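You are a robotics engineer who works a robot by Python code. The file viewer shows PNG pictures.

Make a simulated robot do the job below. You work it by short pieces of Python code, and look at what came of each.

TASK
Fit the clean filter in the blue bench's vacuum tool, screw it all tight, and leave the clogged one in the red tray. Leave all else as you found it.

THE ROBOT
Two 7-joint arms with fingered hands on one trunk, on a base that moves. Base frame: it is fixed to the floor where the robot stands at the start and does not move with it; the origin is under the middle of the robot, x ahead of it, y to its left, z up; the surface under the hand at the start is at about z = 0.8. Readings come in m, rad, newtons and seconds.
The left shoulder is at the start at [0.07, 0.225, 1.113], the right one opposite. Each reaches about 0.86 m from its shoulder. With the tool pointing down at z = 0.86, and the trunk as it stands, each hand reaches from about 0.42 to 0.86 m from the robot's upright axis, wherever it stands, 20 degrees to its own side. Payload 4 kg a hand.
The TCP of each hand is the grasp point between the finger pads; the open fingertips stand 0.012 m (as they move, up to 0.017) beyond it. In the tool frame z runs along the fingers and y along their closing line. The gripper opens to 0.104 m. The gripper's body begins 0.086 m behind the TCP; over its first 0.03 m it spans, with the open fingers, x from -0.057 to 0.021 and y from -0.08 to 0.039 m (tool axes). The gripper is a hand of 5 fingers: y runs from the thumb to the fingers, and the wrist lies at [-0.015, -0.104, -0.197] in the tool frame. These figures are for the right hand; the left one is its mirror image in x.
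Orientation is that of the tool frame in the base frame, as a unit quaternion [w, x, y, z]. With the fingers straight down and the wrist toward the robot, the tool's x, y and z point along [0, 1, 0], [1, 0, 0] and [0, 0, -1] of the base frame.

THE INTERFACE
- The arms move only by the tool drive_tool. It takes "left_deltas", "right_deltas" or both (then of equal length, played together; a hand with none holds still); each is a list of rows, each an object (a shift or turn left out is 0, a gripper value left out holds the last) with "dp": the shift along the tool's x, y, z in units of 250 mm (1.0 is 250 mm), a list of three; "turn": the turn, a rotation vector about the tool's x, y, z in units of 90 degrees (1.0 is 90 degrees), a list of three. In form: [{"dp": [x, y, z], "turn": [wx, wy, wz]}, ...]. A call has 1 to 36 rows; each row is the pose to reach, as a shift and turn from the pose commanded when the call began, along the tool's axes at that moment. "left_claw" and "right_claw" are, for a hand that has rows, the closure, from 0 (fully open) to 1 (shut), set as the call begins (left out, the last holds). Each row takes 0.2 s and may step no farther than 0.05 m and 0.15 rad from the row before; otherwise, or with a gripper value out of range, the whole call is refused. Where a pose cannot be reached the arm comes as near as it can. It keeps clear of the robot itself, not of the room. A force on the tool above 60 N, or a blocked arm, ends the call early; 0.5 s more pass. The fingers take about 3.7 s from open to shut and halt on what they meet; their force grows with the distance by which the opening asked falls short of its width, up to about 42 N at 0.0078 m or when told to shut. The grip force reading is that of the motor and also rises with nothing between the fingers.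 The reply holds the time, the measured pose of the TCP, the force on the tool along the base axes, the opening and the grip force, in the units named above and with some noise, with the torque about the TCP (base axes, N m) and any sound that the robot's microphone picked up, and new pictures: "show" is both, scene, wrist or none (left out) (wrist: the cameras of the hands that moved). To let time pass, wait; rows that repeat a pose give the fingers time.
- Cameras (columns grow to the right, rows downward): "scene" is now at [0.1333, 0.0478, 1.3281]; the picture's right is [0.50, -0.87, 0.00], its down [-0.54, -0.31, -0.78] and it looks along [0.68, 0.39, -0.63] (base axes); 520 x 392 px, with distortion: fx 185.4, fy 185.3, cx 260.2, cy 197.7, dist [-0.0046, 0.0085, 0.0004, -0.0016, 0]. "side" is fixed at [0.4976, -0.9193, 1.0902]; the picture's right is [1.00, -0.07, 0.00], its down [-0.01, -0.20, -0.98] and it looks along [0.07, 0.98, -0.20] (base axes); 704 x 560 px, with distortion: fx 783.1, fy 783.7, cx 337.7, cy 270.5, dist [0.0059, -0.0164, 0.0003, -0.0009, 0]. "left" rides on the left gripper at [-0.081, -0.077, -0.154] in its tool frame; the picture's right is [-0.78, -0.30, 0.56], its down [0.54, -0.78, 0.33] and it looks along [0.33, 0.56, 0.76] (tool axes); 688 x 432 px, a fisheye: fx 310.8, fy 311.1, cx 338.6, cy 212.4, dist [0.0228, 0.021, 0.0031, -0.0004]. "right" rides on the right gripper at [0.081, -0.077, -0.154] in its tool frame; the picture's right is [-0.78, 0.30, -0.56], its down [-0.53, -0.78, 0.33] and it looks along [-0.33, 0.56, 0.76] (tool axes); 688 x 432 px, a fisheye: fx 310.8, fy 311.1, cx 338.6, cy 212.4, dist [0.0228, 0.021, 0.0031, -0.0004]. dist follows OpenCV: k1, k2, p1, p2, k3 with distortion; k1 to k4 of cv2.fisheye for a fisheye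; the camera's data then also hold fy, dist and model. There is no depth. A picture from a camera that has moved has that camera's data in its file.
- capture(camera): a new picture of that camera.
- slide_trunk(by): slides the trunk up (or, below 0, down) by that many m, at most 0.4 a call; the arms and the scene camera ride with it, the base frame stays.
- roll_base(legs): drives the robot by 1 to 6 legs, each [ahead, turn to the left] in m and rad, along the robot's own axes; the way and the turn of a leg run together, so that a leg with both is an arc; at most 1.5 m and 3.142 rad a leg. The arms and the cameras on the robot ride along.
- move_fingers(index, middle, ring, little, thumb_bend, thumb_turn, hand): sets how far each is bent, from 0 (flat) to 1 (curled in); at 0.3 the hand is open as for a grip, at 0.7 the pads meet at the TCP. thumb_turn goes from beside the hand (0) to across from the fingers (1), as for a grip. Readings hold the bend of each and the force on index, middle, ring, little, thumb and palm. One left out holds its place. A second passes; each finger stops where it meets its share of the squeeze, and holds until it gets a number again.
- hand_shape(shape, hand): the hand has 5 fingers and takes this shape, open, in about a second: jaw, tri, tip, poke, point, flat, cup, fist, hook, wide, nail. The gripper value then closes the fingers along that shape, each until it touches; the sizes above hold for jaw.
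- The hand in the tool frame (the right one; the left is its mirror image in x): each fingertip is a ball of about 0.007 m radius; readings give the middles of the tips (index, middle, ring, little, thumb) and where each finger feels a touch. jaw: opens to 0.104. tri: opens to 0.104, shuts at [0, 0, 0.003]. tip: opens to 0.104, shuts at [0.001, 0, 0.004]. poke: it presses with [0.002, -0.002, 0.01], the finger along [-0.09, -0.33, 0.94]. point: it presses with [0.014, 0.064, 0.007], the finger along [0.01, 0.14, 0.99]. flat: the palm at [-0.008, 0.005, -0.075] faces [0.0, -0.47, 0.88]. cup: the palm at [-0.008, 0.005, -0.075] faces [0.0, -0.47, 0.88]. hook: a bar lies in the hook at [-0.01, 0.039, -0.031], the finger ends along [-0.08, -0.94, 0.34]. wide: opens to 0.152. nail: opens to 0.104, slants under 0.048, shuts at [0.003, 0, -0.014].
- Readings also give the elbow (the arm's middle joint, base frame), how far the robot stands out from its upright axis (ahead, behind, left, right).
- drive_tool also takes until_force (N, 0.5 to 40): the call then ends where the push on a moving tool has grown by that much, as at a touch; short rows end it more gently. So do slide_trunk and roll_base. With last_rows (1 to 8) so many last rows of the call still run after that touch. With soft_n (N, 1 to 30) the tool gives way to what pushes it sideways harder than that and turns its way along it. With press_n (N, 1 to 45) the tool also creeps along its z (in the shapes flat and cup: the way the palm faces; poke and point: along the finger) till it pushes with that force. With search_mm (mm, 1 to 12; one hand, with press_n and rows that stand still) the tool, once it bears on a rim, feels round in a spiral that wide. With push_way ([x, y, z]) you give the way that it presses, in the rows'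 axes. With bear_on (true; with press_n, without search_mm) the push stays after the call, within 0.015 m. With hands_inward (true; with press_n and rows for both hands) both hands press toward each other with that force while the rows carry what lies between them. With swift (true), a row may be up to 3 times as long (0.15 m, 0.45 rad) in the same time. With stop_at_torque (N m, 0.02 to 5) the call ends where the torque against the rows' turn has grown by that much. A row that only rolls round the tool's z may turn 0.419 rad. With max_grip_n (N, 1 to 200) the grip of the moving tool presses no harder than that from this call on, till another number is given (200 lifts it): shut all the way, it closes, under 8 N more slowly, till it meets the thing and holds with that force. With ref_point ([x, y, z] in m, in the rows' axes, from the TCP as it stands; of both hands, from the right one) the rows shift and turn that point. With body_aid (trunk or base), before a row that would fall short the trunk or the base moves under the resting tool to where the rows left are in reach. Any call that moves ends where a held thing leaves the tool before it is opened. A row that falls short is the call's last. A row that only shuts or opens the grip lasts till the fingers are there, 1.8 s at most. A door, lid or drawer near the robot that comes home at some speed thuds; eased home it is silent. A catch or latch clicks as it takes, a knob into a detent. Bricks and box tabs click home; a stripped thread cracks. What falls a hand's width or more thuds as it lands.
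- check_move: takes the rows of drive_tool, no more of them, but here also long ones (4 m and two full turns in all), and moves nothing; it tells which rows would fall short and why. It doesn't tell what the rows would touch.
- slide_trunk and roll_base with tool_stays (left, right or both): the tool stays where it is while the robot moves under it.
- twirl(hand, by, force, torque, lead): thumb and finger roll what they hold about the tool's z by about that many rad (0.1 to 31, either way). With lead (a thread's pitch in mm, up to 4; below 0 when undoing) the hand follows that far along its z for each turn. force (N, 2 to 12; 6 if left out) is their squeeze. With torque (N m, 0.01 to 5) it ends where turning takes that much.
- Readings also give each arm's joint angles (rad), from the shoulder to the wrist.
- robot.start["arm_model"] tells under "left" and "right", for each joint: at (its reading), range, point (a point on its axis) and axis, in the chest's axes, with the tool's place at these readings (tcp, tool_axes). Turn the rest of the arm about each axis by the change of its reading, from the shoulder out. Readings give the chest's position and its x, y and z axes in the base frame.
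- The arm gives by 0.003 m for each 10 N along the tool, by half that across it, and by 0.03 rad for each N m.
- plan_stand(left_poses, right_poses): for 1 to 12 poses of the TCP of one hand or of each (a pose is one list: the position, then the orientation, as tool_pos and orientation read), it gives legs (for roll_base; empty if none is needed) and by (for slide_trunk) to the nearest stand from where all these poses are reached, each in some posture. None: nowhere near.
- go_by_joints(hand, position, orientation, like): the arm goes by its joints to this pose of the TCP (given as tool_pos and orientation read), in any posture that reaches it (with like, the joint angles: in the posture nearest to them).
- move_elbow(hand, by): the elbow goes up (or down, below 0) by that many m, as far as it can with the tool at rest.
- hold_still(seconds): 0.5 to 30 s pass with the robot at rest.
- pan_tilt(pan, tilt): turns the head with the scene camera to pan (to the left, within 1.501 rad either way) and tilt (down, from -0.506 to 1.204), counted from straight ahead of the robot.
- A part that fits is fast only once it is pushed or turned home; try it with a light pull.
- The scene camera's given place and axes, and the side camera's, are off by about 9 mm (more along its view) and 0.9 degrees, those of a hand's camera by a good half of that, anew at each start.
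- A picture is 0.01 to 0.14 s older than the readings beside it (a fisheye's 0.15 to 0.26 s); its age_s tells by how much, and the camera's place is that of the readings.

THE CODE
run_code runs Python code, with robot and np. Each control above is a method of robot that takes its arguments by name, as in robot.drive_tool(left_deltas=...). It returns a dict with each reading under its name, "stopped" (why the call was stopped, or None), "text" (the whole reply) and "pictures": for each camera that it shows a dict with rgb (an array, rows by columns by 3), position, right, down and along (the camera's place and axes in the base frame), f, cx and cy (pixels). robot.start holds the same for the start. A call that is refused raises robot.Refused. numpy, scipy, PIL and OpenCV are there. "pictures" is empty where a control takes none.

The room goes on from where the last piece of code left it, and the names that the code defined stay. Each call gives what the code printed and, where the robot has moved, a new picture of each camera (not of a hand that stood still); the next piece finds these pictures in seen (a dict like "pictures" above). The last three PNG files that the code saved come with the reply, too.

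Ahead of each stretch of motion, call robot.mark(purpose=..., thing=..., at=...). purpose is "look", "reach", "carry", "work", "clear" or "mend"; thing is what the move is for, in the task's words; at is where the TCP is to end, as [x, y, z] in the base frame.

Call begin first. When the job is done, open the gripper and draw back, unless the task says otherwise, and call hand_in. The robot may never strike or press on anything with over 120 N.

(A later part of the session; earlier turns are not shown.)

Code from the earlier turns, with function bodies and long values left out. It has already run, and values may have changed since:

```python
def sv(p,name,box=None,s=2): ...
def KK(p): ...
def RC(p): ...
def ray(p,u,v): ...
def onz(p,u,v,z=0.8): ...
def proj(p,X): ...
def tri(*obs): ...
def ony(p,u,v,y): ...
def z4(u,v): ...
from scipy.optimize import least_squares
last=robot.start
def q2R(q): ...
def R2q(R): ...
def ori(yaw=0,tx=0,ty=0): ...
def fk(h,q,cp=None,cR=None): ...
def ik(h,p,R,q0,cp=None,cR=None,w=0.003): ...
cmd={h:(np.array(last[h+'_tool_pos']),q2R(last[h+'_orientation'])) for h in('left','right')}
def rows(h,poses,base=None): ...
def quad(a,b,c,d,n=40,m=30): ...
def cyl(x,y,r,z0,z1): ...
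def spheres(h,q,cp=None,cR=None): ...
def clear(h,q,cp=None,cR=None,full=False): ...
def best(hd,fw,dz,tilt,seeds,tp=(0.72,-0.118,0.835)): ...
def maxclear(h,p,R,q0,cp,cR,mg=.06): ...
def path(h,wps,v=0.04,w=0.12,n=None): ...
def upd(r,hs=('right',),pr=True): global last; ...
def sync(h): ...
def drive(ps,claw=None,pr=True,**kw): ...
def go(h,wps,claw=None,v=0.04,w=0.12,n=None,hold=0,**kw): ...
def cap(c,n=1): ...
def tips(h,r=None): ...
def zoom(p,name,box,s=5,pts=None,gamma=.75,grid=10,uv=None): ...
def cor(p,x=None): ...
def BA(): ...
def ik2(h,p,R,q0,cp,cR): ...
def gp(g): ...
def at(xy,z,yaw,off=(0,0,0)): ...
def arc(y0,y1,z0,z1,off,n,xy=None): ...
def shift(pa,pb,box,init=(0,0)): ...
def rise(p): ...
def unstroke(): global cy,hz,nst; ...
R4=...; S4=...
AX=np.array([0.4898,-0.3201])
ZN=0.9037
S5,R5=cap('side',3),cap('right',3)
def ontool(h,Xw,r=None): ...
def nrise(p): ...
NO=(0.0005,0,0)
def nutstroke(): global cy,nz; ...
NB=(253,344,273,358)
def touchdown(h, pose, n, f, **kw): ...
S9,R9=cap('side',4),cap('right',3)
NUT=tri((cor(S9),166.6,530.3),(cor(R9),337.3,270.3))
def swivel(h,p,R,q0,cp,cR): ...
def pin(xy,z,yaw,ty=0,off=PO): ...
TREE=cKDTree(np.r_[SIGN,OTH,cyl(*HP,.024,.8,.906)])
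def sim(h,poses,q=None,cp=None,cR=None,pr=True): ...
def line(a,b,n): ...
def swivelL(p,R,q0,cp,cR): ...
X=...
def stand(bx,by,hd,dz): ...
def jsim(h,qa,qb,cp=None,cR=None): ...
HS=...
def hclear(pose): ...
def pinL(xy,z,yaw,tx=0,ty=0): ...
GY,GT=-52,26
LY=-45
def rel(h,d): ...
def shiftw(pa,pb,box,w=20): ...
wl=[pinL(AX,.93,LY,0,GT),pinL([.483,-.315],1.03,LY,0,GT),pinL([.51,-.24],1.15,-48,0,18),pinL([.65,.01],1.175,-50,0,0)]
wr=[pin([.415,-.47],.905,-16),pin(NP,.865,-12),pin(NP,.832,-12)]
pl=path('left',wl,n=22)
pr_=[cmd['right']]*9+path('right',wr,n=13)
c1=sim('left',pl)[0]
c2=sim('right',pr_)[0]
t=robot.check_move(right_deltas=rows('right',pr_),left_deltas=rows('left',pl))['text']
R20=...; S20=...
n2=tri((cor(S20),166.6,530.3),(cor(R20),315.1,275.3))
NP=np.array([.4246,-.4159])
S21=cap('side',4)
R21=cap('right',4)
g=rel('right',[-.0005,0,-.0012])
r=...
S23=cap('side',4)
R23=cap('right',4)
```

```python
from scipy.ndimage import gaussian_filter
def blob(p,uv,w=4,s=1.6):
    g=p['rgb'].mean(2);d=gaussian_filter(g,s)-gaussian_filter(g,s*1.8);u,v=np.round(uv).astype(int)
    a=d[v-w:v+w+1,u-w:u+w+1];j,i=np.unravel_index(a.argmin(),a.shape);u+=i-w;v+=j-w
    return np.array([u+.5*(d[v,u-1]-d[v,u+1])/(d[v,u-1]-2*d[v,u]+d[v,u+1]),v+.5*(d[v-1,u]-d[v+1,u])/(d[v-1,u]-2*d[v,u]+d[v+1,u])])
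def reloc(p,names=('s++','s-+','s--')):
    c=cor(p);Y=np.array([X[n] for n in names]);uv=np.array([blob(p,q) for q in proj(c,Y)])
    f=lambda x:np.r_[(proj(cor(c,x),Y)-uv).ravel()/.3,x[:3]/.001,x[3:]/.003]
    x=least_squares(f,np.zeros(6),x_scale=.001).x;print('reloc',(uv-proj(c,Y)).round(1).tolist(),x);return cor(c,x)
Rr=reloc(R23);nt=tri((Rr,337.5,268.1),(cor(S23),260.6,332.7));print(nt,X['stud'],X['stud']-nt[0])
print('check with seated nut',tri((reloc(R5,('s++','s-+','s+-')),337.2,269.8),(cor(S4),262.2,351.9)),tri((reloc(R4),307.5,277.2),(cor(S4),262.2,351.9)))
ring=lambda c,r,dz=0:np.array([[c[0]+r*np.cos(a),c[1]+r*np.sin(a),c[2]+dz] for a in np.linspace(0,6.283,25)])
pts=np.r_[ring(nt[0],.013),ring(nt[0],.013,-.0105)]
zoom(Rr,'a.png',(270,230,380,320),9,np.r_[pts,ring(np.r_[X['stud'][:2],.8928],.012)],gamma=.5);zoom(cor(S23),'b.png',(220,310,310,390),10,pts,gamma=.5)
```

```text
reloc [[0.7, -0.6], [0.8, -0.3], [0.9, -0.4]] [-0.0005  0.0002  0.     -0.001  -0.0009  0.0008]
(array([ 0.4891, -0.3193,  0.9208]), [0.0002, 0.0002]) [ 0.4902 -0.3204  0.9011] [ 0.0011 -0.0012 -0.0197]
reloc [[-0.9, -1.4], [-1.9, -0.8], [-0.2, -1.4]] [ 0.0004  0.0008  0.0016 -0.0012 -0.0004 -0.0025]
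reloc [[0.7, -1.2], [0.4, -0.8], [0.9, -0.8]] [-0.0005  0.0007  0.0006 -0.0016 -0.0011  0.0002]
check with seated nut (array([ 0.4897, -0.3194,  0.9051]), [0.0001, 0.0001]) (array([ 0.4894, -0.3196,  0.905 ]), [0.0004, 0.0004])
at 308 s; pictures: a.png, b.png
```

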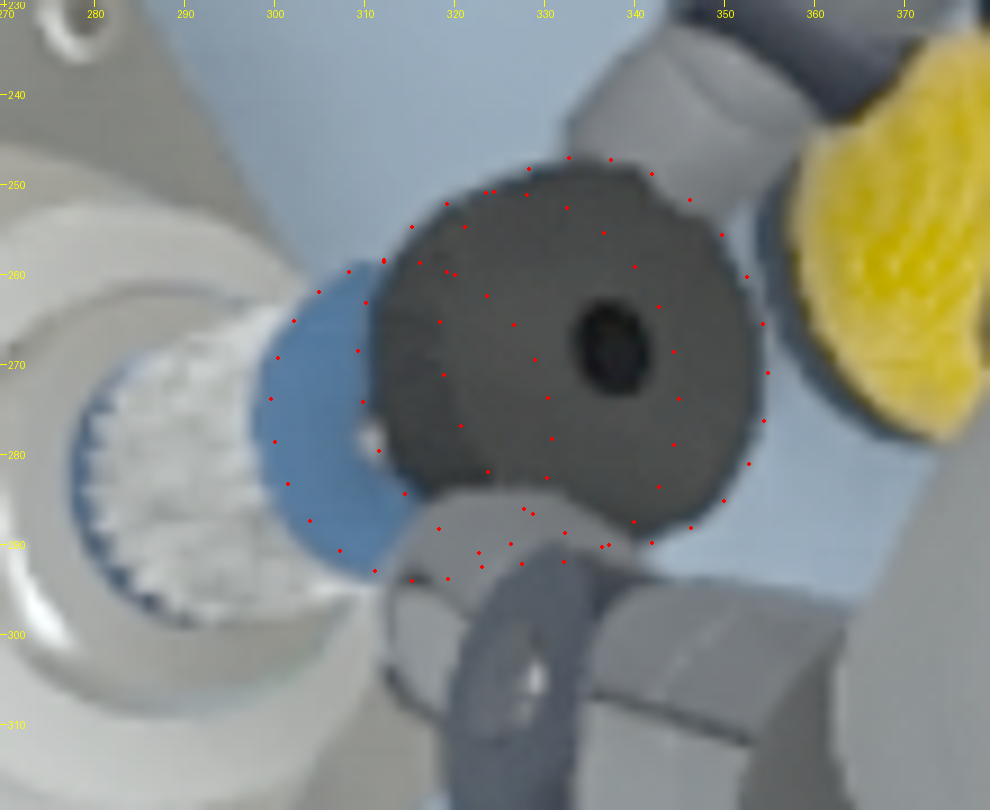

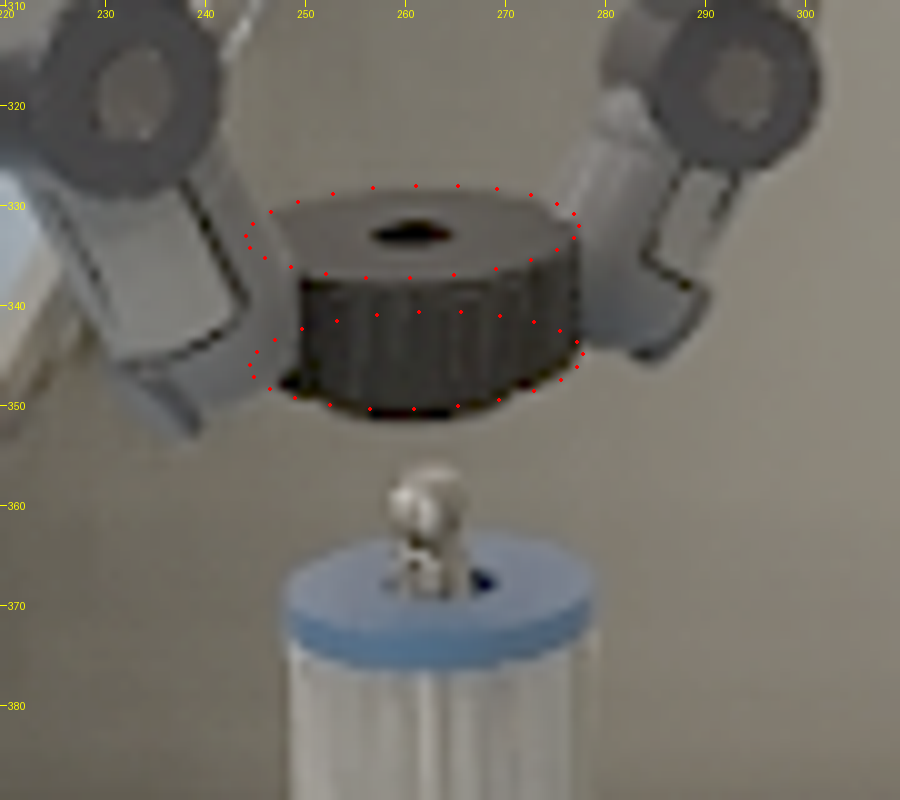

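```python
r=touchdown('right',rel('right',[.0007,-.0003,-.016]),12,2.5)
S24=cap('side',4);R24=cap('right',4);print('rise',nrise(S24),shift(S4,S24,NB),r['right_fingertips'])
zoom(cor(R24),'a.png',(270,230,380,320),9,gamma=.5);zoom(cor(S24),'b.png',(220,310,310,390),10,gamma=.5)
```

```text
t 310.0 stopped: stopped in row 7 (right hand): the force on the tool changed by as much as was asked; the commanded pose now lies on the row's line, as far along as the tool got
  right [0.4917, -0.318, 0.9145] [ 0.   0.2 23.7] F [0.4, -0.1, 1.0] T [-0.04, -0.04, 0.02] gap 0.0228 gf 8.3 [7.4, 0.1, 0.0, 0.0, 7.3, 0.1]
   right_touch : [[0.0017, 0.0123, 0.0041], None, None, None, [-0.0001, -0.0128, 0.002]]
   right joints allow a turn about the tool's z of : [6.283, -0.175]
   stopped in row 7 (right hand) : the force on the tool changed by as much as was asked; the commanded pose now lies on the row's line, as far along as the tool got
rise 9.523439646387425 [ -0.2947 -11.9043] [[0.001, 0.0157, 0.0042], [-0.0089, -0.0021, -0.0589], [-0.0243, -0.0041, -0.0656], [-0.0367, -0.0062, -0.0698], [0.0011, -0.0187, 0.0021]]
at 310 s; pictures: scene, right, side, a.png, b.png
```

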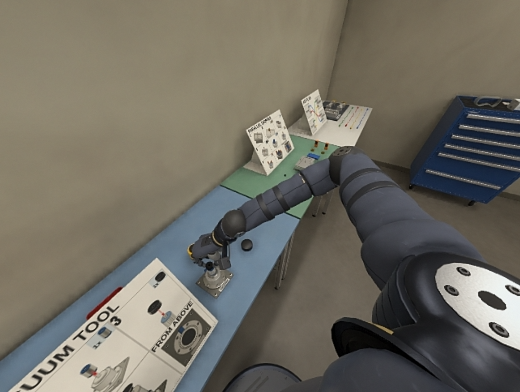

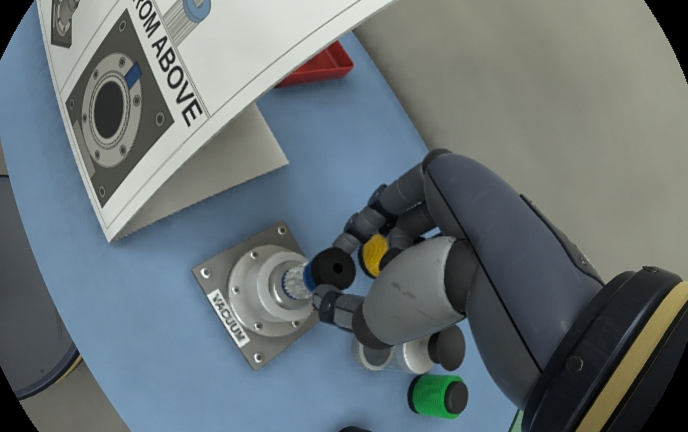

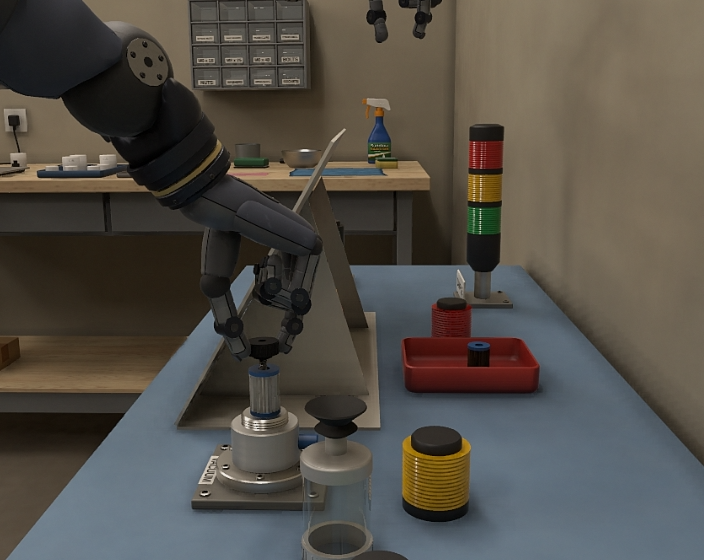

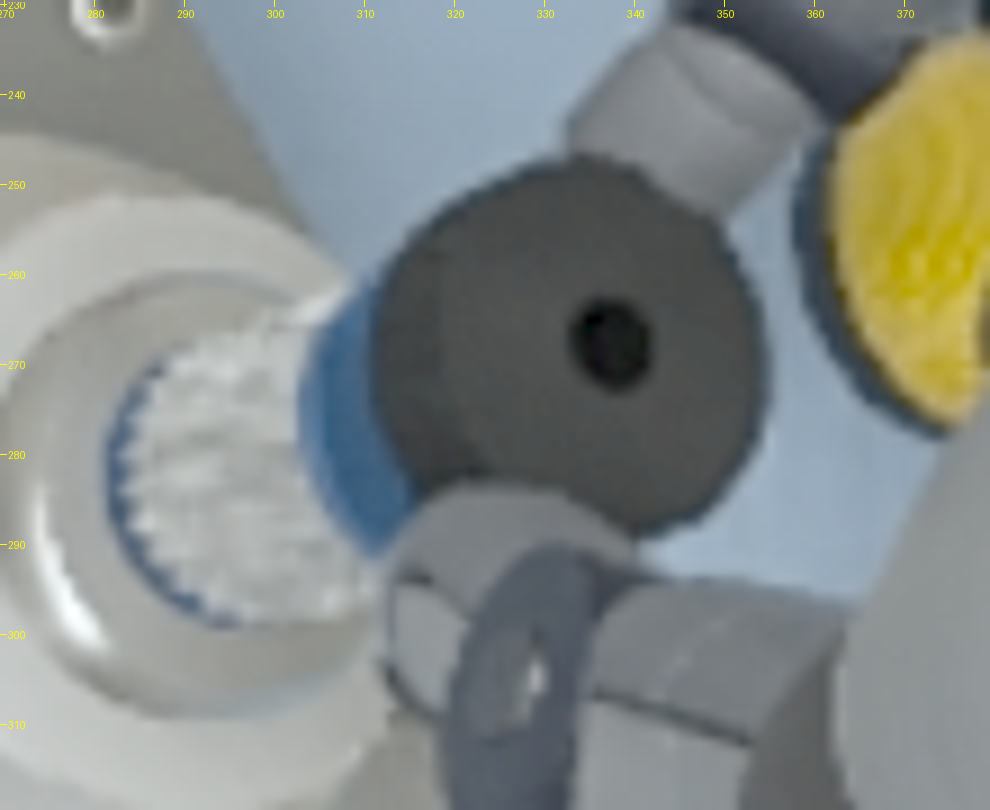

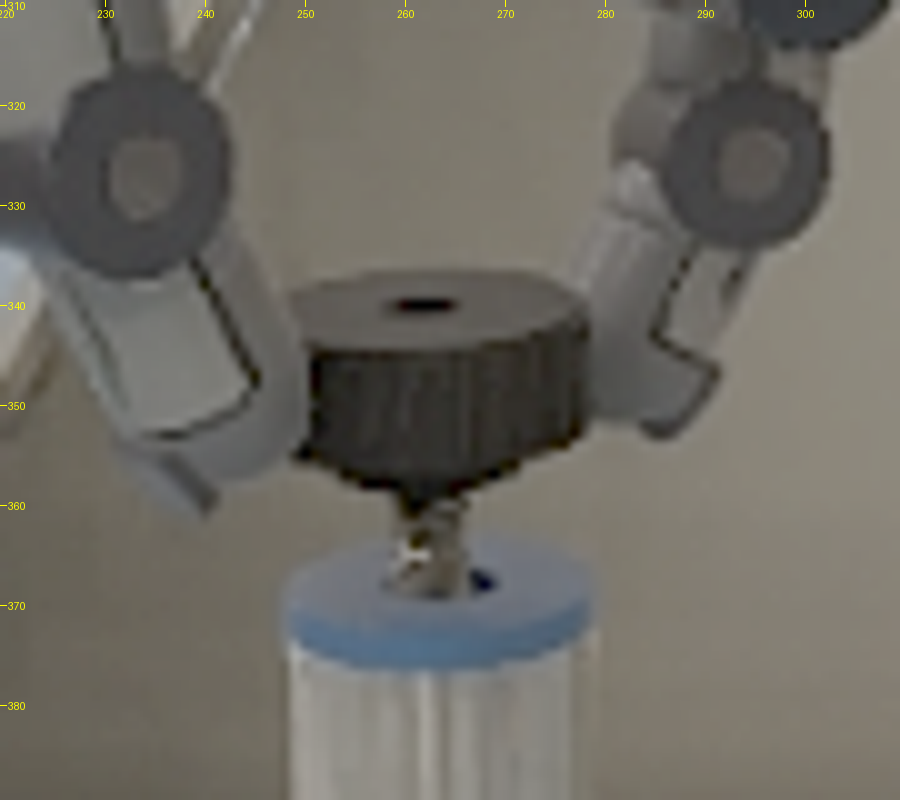

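```python
Rr=reloc(R24);nt=tri((Rr,337.3,267.7),(cor(S24),261.9,339.9));print(nt,np.array([.4896,-.3195,.9051])-nt[0])
from scipy.ndimage import map_coordinates
def edgefit(views,c0,rad,t0=(0,0)):
    pass
pts=np.r_[ring(nt[0],.013),ring(nt[0],.013,-.0105)]
zoom(Rr,'a.png',(270,230,380,320),9,pts,gamma=.5);zoom(cor(S24),'b.png',(220,310,310,390),10,pts,gamma=.5)
```

```text
reloc [[1.3, -0.2], [1.4, 0.3], [1.4, 0.1]] [-0.0007 -0.0001  0.0002 -0.0006 -0.0017  0.0009]
(array([ 0.4895, -0.3183,  0.9143]), [0.0004, 0.0004]) [ 0.0001 -0.0012 -0.0092]
at 310 s; pictures: a.png, b.png
```

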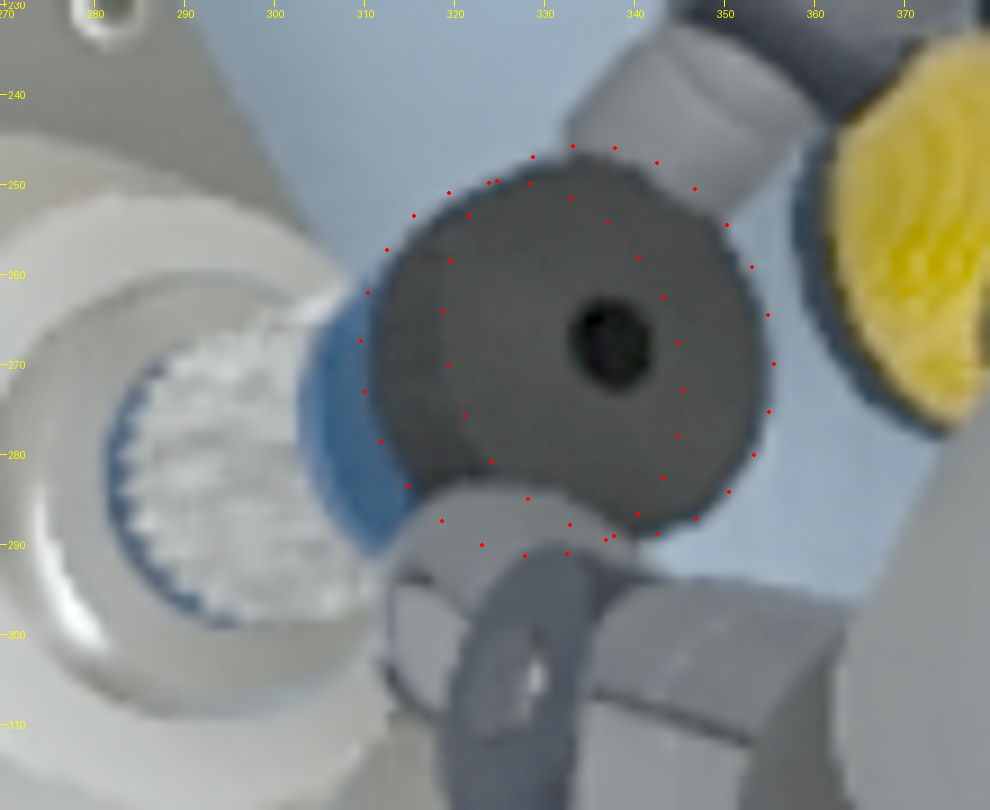

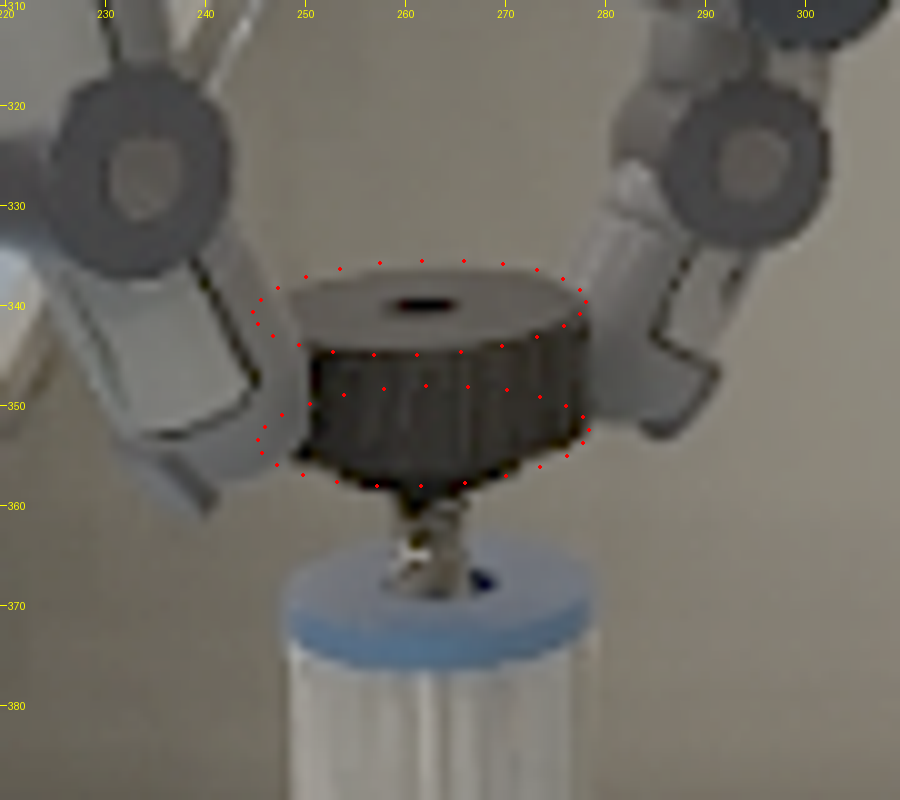

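```python
a=rel('right',[0,-.0012,.0003]);b=rel('right',[0,-.0014,-.009])
off=np.array(last['right_tool_pos'])-cmd['right'][0]
r=drive({'right':[a,a]+line(a,b,10)},until_force=3.0)
if r['stopped']:cmd['right']=(np.r_[b[0][:2],r['right_tool_pos'][2]-off[2]],b[1])
def nutstate():
    S_=cap('side',4);R__=cap('right',4);d=shift(S4,S_,NB);uv=blob(R__,(337.5,268),6,3.0)
    nt=tri((reloc(R__),*uv),(cor(S_),262.2+d[0],351.9+d[1]));print('rise',round(-d[1]*.8,2),'offset',nt[0]-[.4896,-.3195,.9051],nt[1],'in tool',ontool('right',nt[0]))
    pts=np.r_[ring(nt[0],.0128),ring(nt[0],.0128,-.0105)]
    zoom(cor(R__),'a.png',(270,230,380,320),9,uv=[uv],gamma=.5);zoom(cor(S_),'b.png',(220,310,310,390),10,pts,gamma=.5);return nt[0]
nutstate()
```

```text
t 312.8 stopped: stopped in row 11 (right hand): the force on the tool changed by as much as was asked; the commanded pose now lies on the row's line, as far along as the tool got
  right [0.4903, -0.3212, 0.9078] [ 0.   0.2 23.7] F [1.1, -1.1, 1.3] T [-0.01, 0.02, 0.01] gap 0.0223 gf 7.8 [7.0, 0.1, 0.0, 0.0, 6.7, 0.0]
   right_touch : [[0.0008, 0.0118, 0.0042], None, None, None, [0.0005, -0.0134, 0.0013]]
   right joints allow a turn about the tool's z of : [6.283, -0.175]
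   stopped in row 11 (right hand) : the force on the tool changed by as much as was asked; the commanded pose now lies on the row's line, as far along as the tool got
reloc [[0.4, -0.6], [0.2, -0.2], [0.4, -0.0]] [-0.0003  0.0002  0.0006 -0.0008 -0.0004  0.0005]
rise 2.91 offset [ 0.     -0.0013  0.0032] [0.0003, 0.0003] in tool [ 0.0006 -0.0005 -0.0005]
at 313 s; pictures: scene, right, side, a.png, b.png
```

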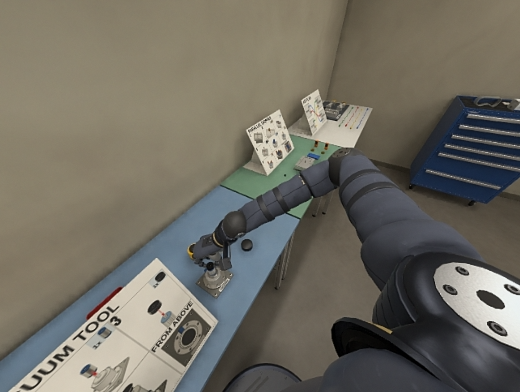

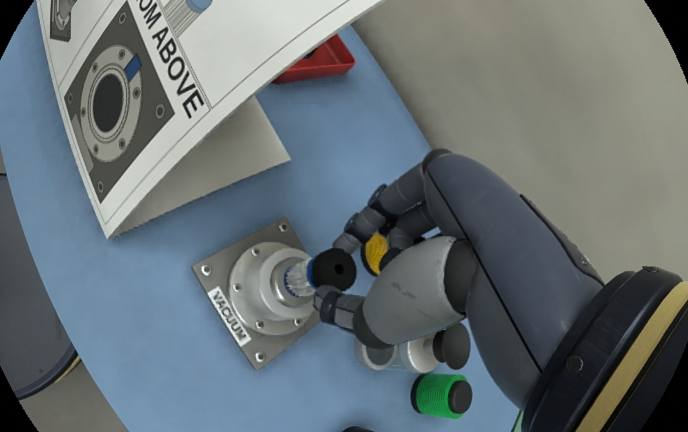

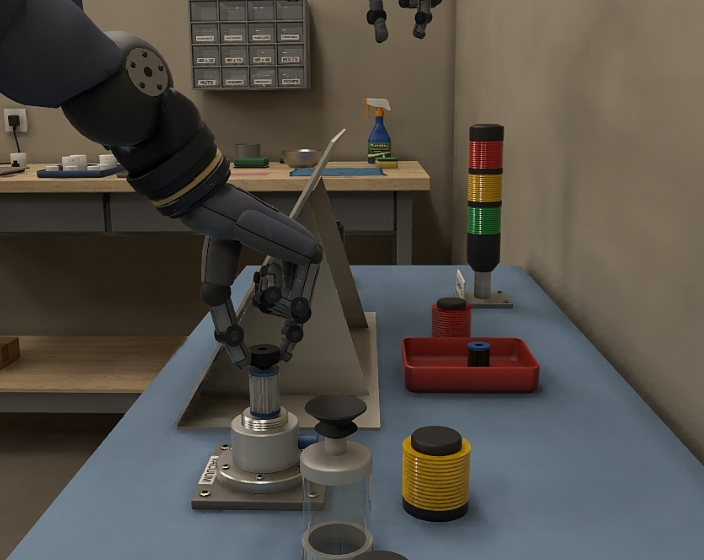

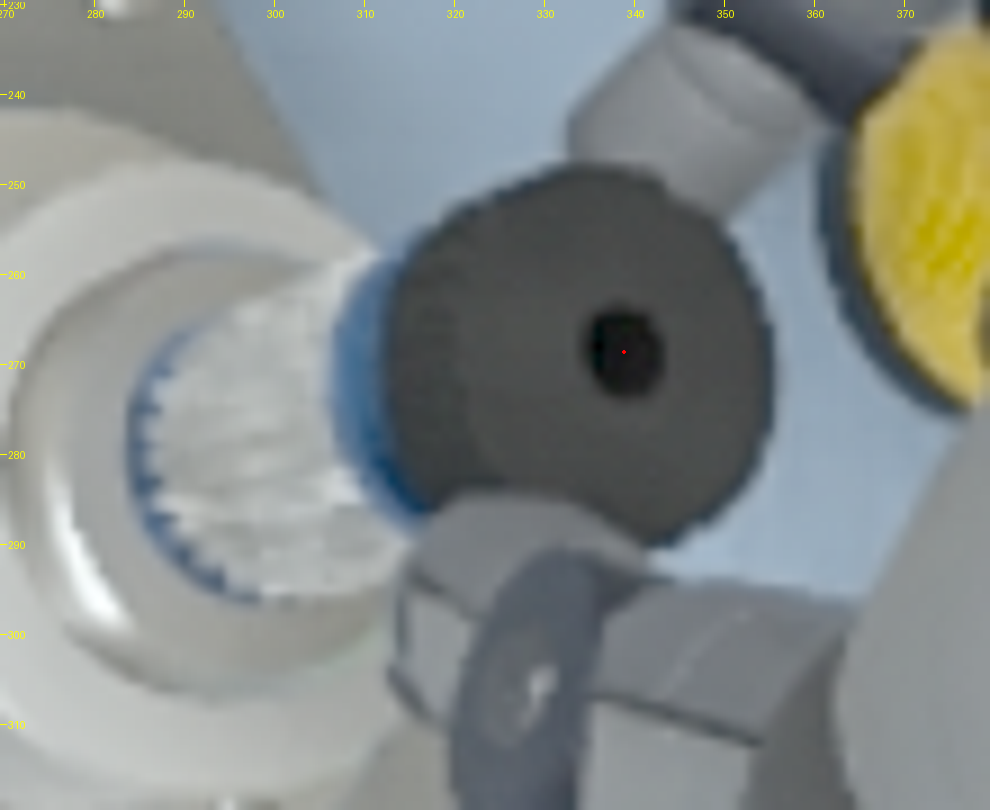

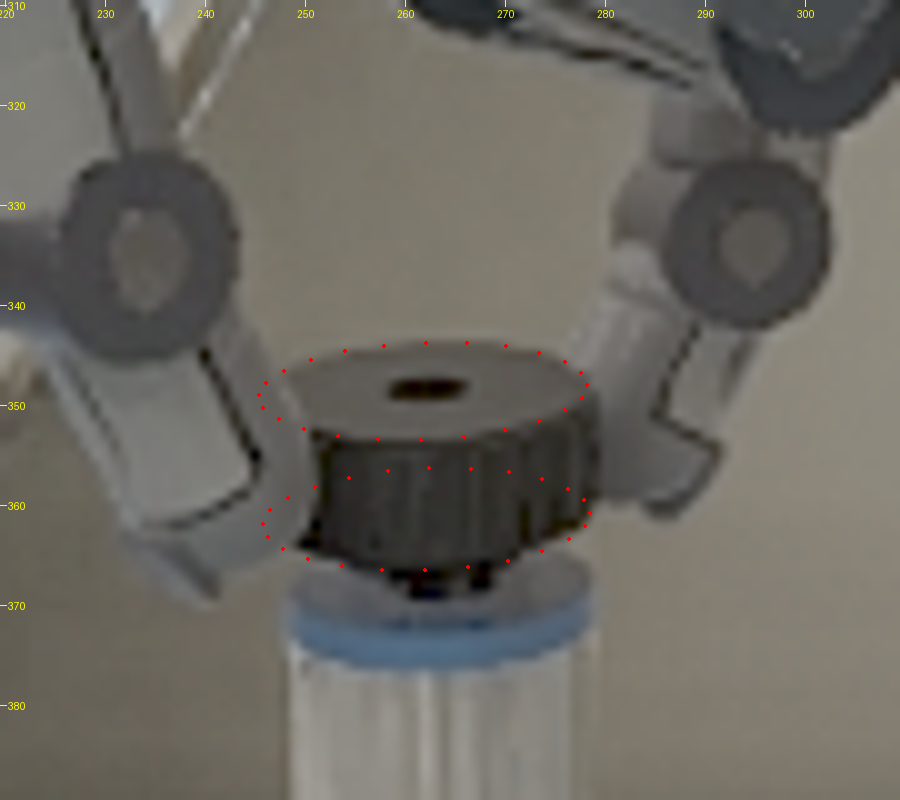

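```python
sync('right');AX=np.array([.4898,-.3205]);NO=(0.0005,-0.0007,0);nz=.00291
robot.mark(purpose='work',thing="filter's knurled nut",at=list(at(AX,ZN,-38,NO)[0]))
def snd(r): return [l for l in r['text'].split('\n') if any(w in l.lower() for w in('sound','click','crack','thud','heard'))]
def nutdown(first=False):
    global nz
    z=cmd['right'][0][2]
    r=drive({'right':([] if first else [cmd['right']])+arc(24,-38,z,z-.0012,NO,9)},claw=1,max_grip_n=8,pr=False)
    r2=drive({'right':[cmd['right']]+arc(-38,24,z-.0012,ZN+nz-.0002,NO,9)},claw=gp(.032),pr=False)
    n=nrise(cap('side',4))/1000;d=n-nz;nz=n
    print('rise',round(nz*1000,2),'d',round(d*1000,2),r['time'],r['stopped'],r2['stopped'],ontool('right',np.r_[AX,.9+nz],r),ontool('right',np.r_[AX,.9+nz]),r['right_force'],r['right_torque'],r['right_fingertips'][0][0],r['right_fingertips'][4][0],snd(r),snd(r2));return d,r,r2
for i in range(3):
    d,r,r2=nutdown(i==0);print(r['right_joint angles'],r2['right_joint angles'])
    if r['stopped'] or r2['stopped']:break
nutstate()
```

```text
rise 2.67 d -0.24 315.0 None None [ 0.0007 -0.0007  0.0063] [-0.0003  0.0003  0.0053] [0.0, -1.5, 0.6] [0.01, -0.02, 0.04] 0.0012 0.0012 [] []
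[1.066, 0.628, -1.648, 2.002, -2.763, 1.447, -1.482] [1.408, 0.775, -2.002, 1.876, -2.194, 0.49, -2.655]
rise 2.55 d -0.13 321.3 None None [0.0007 0.0003 0.0052] [0.0004 0.0001 0.0055] [-2.6, 2.1, -0.4] [0.03, -0.01, 0.02] 0.0003 -0.0008 [] []
[1.054, 0.627, -1.637, 1.995, -2.766, 1.447, -1.489] [1.398, 0.778, -1.983, 1.878, -2.197, 0.504, -2.665]
rise 2.4 d -0.15 327.7 None None [-0.0008  0.0007  0.004 ] [ 0.0005 -0.      0.0037] [-2.0, 0.2, 2.1] [0.02, -0.04, 0.02] 0.0002 -0.0011 [] []
[1.042, 0.632, -1.623, 2.0, -2.772, 1.442, -1.497] [1.398, 0.778, -1.984, 1.874, -2.19, 0.499, -2.669]
reloc [[2.0, -0.6], [1.3, -0.3], [1.3, 0.5]] [-0.001   0.0003  0.0013 -0.     -0.0028 -0.0014]
rise 2.4 offset [ 0.0002 -0.0013  0.0027] [0.0002, 0.0002] in tool [ 0.0002 -0.0002 -0.0017]
at 331 s; pictures: scene, right, side, a.png, b.png
```

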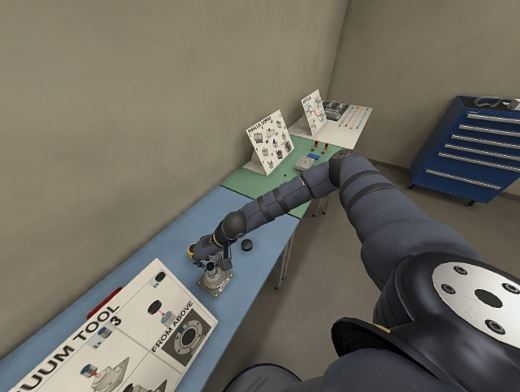

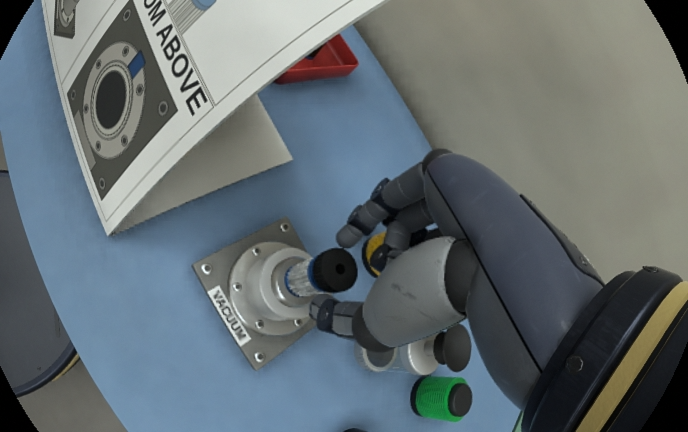

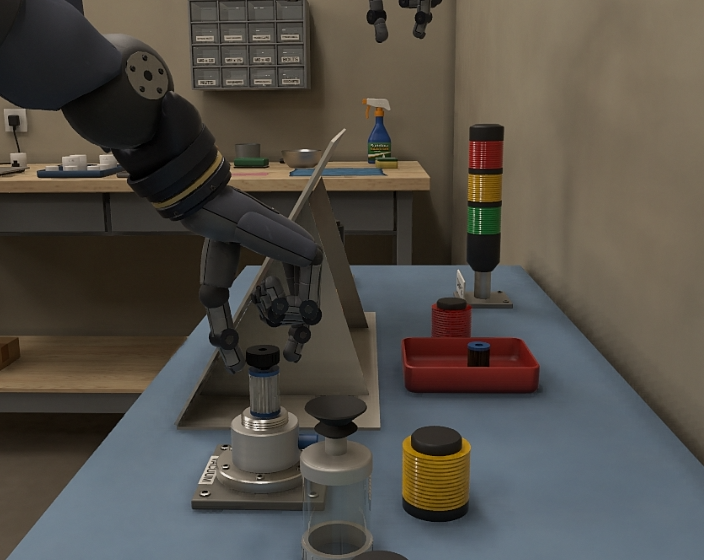

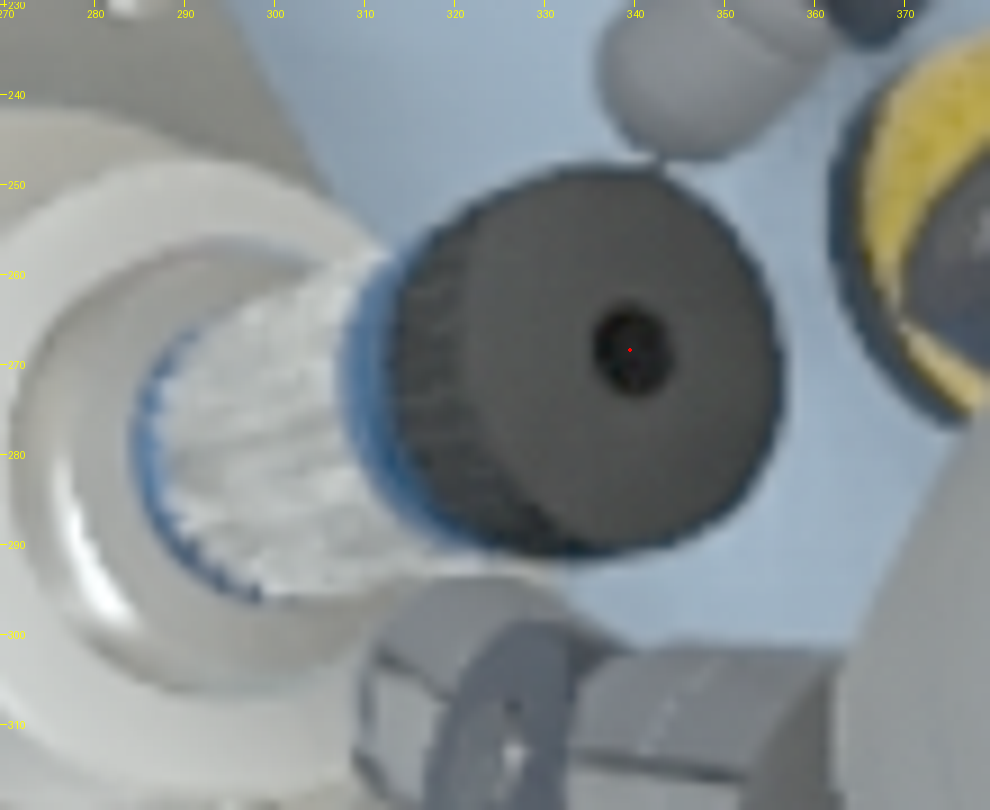

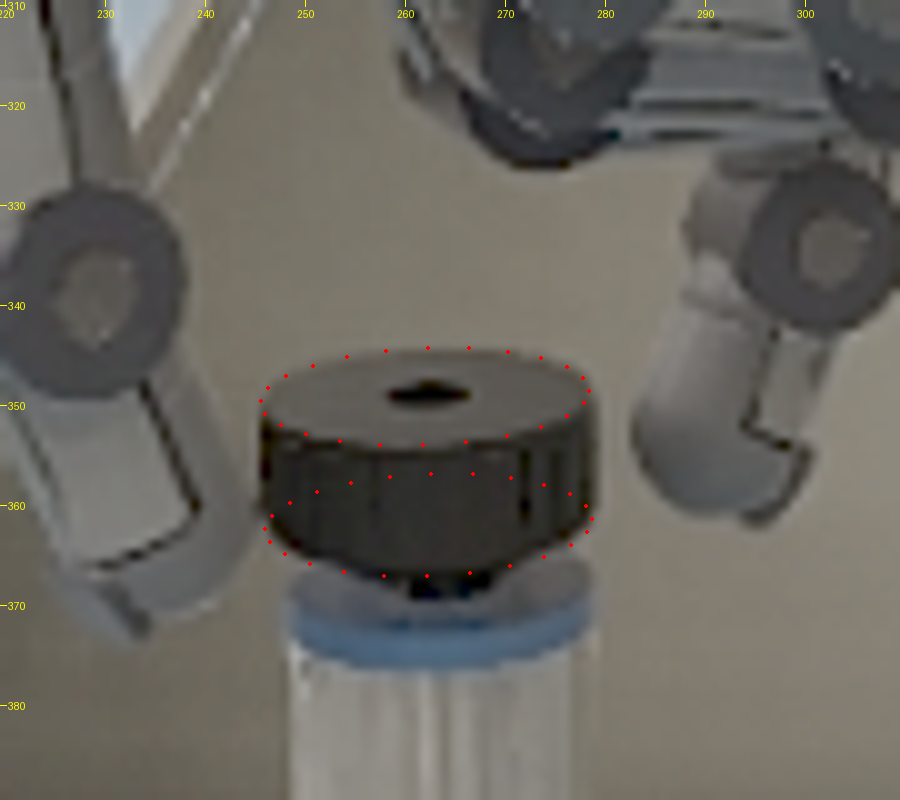

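```python
cy=24
def nutdown():
    global nz,cy
    z=cmd['right'][0][2]
    r=drive({'right':[cmd['right']]+arc(cy,-39,z,z-.0005,NO,9)},claw=1,max_grip_n=8,pr=False)
    r2=drive({'right':[cmd['right']]+arc(-39,27,z-.0005,ZN+nz-.0005,NO,9)},claw=gp(.032),pr=False);cy=27
    n=nrise(cap('side',4))/1000;d=n-nz;nz=n
    print('rise',round(nz*1000,2),'d',round(d*1000,2),r['time'],r['stopped'],r2['stopped'],ontool('right',np.r_[AX,.9+nz]),r['right_force'],r['right_torque'],r['right_fingertips'][0][0],r['right_fingertips'][4][0],r2['right_joint angles'][6],snd(r),snd(r2));return d,r,r2
for i in range(14):
    d,r,r2=nutdown()
    if r['stopped'] or r2['stopped'] or nz<.00022 or abs(r['right_fingertips'][0][0]-r['right_fingertips'][4][0])>.006:break
nutstate();print('sign',shift(S9,cap('side',2),(372,416,390,433)))
```

```text
rise 2.29 d -0.11 334.6 None None [-0.0005 -0.0017  0.0055] [-1.5, -0.5, 0.5] [0.04, -0.01, 0.04] 0.0001 0.0003 -2.773 [] []
rise 2.06 d -0.23 341.0 None None [0.0002 0.001  0.0037] [-0.3, -0.7, 0.7] [0.0, 0.02, 0.02] -0.0004 -0.0005 -2.768 [] []
rise 1.87 d -0.2 348.3 None None [ 0.0006 -0.0012  0.0063] [-2.9, 1.7, 0.0] [0.01, 0.01, 0.0] 0.0013 -0.0004 -2.761 [] []
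rise 1.69 d -0.17 355.4 None None [ 0.0002 -0.0004  0.0046] [-0.7, 0.8, 0.5] [-0.02, -0.01, 0.01] 0.0008 0.0001 -2.773 [] []
rise 1.6 d -0.09 361.6 None None [-0.0006  0.0007  0.0049] [1.1, 0.8, 1.3] [0.0, 0.03, 0.01] 0.0001 -0.0012 -2.775 [] []
rise 1.45 d -0.15 367.8 None None [ 0.0013 -0.0005  0.0042] [1.9, 0.3, 1.7] [-0.04, -0.01, 0.01] 0.0008 0.001 -2.772 [] []
rise 1.21 d -0.24 373.9 None None [ 0.0008 -0.0007  0.0043] [0.4, -2.3, -0.2] [0.02, -0.02, 0.02] 0.0 0.0001 -2.768 [] []
rise 1.05 d -0.16 380.5 None None [-0.0004  0.0015  0.0044] [1.6, -0.3, -0.9] [0.02, 0.04, 0.0] 0.0001 -0.0005 -2.765 [] []
rise 0.88 d -0.17 386.9 None None [0.0005 0.     0.0051] [-0.2, 0.4, -0.5] [-0.02, -0.06, 0.02] -0.0007 -0.0004 -2.775 [] []
rise 0.8 d -0.08 393.2 None None [ 0.0007 -0.0008  0.0036] [3.6, -1.1, -0.5] [-0.01, -0.03, 0.02] 0.0015 0.0002 -2.777 [] []
rise 0.64 d -0.16 399.3 None None [-0.0017 -0.0003  0.0037] [0.9, -0.4, -0.2] [0.0, 0.0, 0.0] 0.0 0.0005 -2.775 [] []
rise 0.5 d -0.15 405.4 None None [0.0001 0.0007 0.0041] [3.5, -0.5, 0.1] [-0.01, -0.06, 0.04] -0.0002 0.0004 -2.779 [] []
rise 0.3 d -0.2 411.5 None None [-0.0016 -0.0003  0.0046] [0.6, 0.1, -0.3] [0.0, -0.01, 0.03] 0.001 0.0006 -2.763 [] []
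rise 0.06 d -0.24 417.7 None None [-0.0008  0.0001  0.0054] [2.9, -0.3, 0.3] [0.0, -0.04, 0.0] -0.0004 0.0003 -2.784 [] []
reloc [[-0.9, -2.0], [-1.3, -1.2], [-0.6, -1.1]] [ 0.0002  0.0007  0.0009 -0.0032  0.0016  0.0021]
rise 0.05 offset [ 0.0005 -0.0017  0.0008] [0.0003, 0.0003] in tool [-0.0016  0.     -0.0003]
sign [ 0.0396 -0.1348]
at 421 s; pictures: scene, side, a.png, b.png
```

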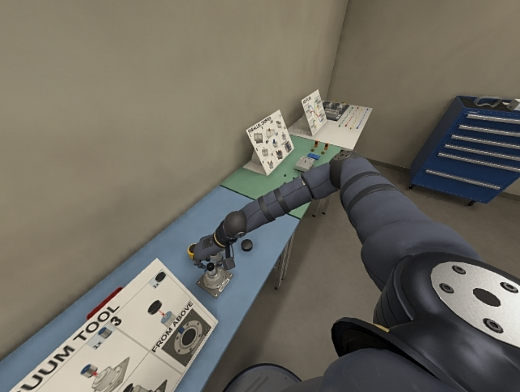

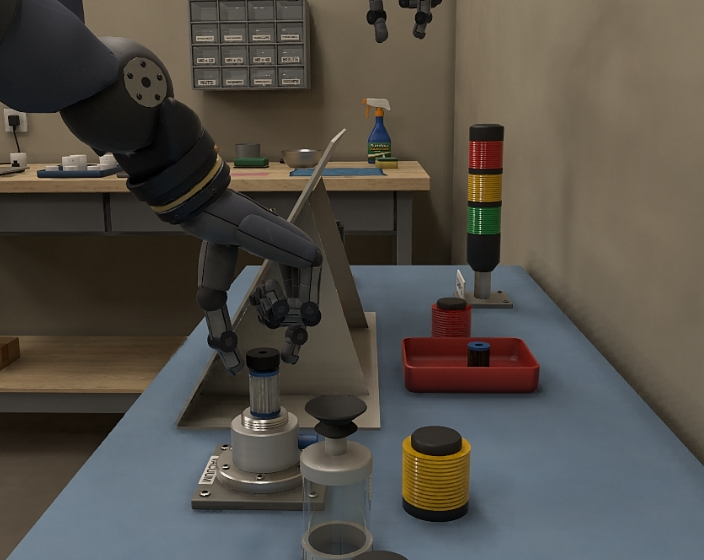

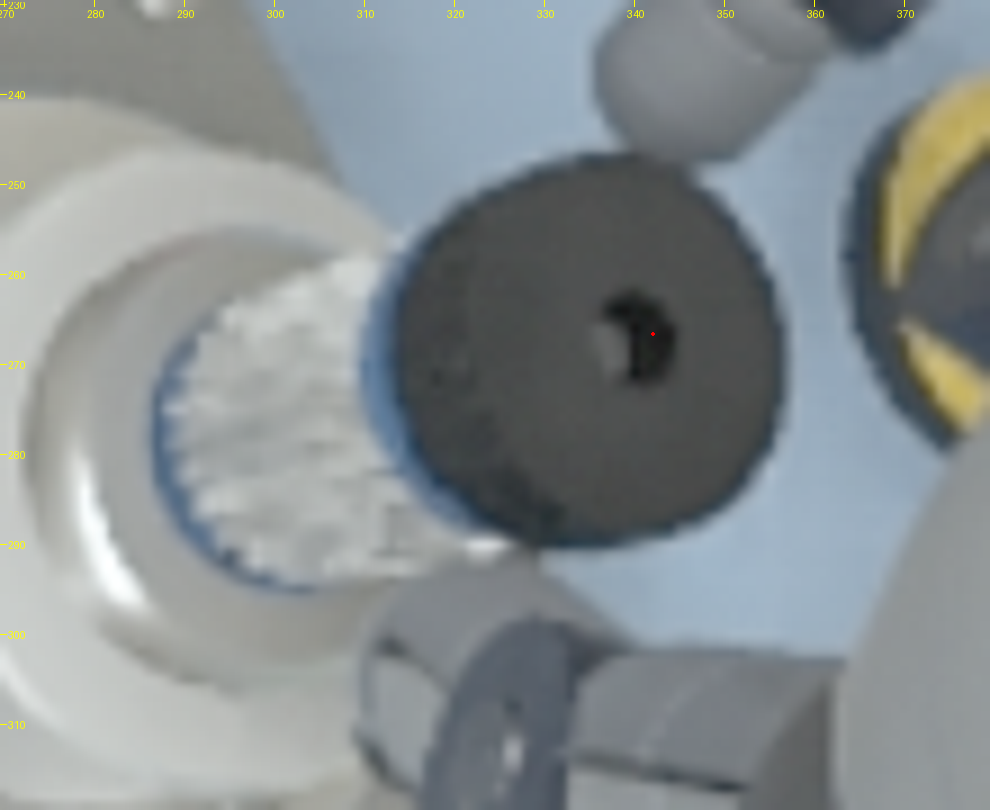

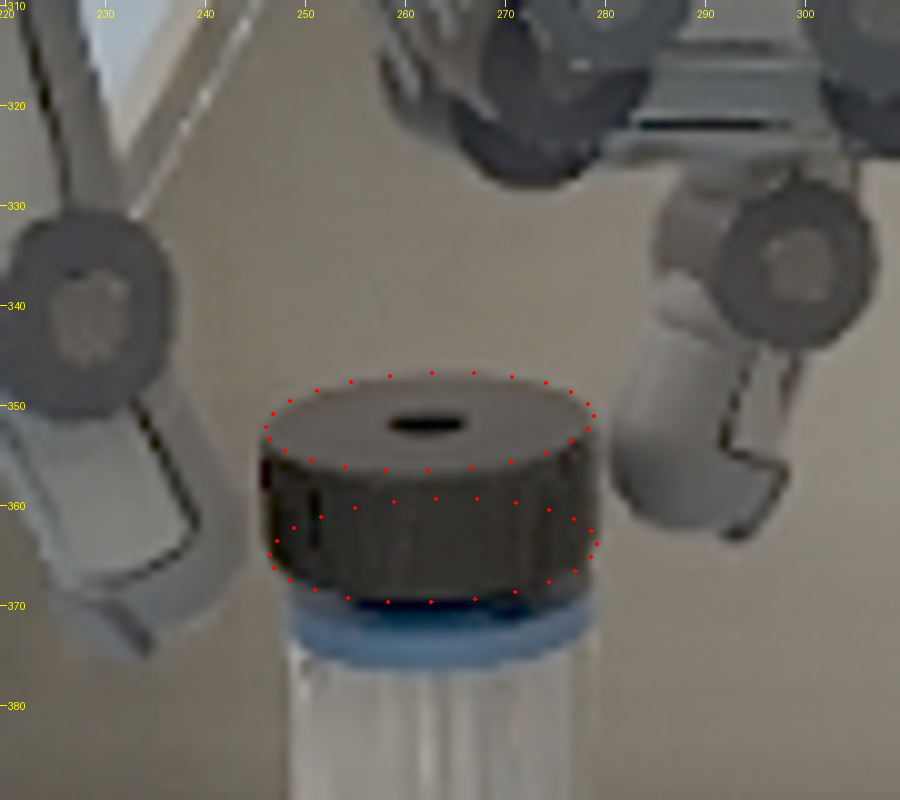

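```python
AXn=AX+[.0005,-.0007];z=cmd['right'][0][2]-.0005
r=drive({'right':[at(AXn,z,27,NO)]*5},claw=1,max_grip_n=15);print(r['right_fingertips'])
ps=arc(27,-39,z,z-.0003,NO,22,AXn)
r=drive({'right':ps},stop_at_torque=0.15);print(r['right_fingertips'],snd(r))
S25=cap('side',4);print(nrise(S25));zoom(S25,'b.png',(220,310,310,390),10,gamma=.5);zoom(cap('right',3),'a.png',(270,220,380,330),8,gamma=.5)
```

```text
t 422.5 stopped: None
  right [0.4905, -0.3211, 0.9048] [-0.3 -0.  27.1] F [0.5, -0.4, 0.3] T [0.02, -0.01, -0.07] gap 0.0176 gf 14.8 [14.7, 0.0, 0.0, 0.0, 13.9, 0.1]
   left_mean force : [0.05, -0.02, 0.11]
   right_mean force : [0.63, 0.01, -0.02]
   right_touch : [[0.001, 0.0127, 0.0046], None, None, None, [0.0001, -0.0124, 0.0022]]
   right joints allow a turn about the tool's z of : [6.283, 0.0]
[[0.0016, 0.0154, 0.0044], [-0.008, -0.0031, -0.0551], [-0.0248, -0.0055, -0.0634], [-0.0361, -0.0074, -0.0679], [-0.0004, -0.0177, 0.003]]
t 427.2 stopped: None
  right [0.4885, -0.3211, 0.9043] [  0.1  -0.3 -38.7] F [0.7, -1.7, 0.3] T [-0.04, 0.0, 0.04] gap 0.0175 gf 15.1 [14.9, 0.0, 0.0, 0.1, 13.6, 0.0]
   right_touch : [[0.0017, 0.0135, 0.0042], None, None, None, [0.0014, -0.0116, 0.0024]]
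   right joints allow a turn about the tool's z of : [5.585, -1.222]
[[0.0009, 0.0174, 0.0045], [-0.0076, -0.0029, -0.0579], [-0.025, -0.0036, -0.065], [-0.0366, -0.0064, -0.0707], [0.0002, -0.0167, 0.0028]] []
-0.007978450426974476
at 427 s; pictures: scene, right, side, b.png, a.png
```

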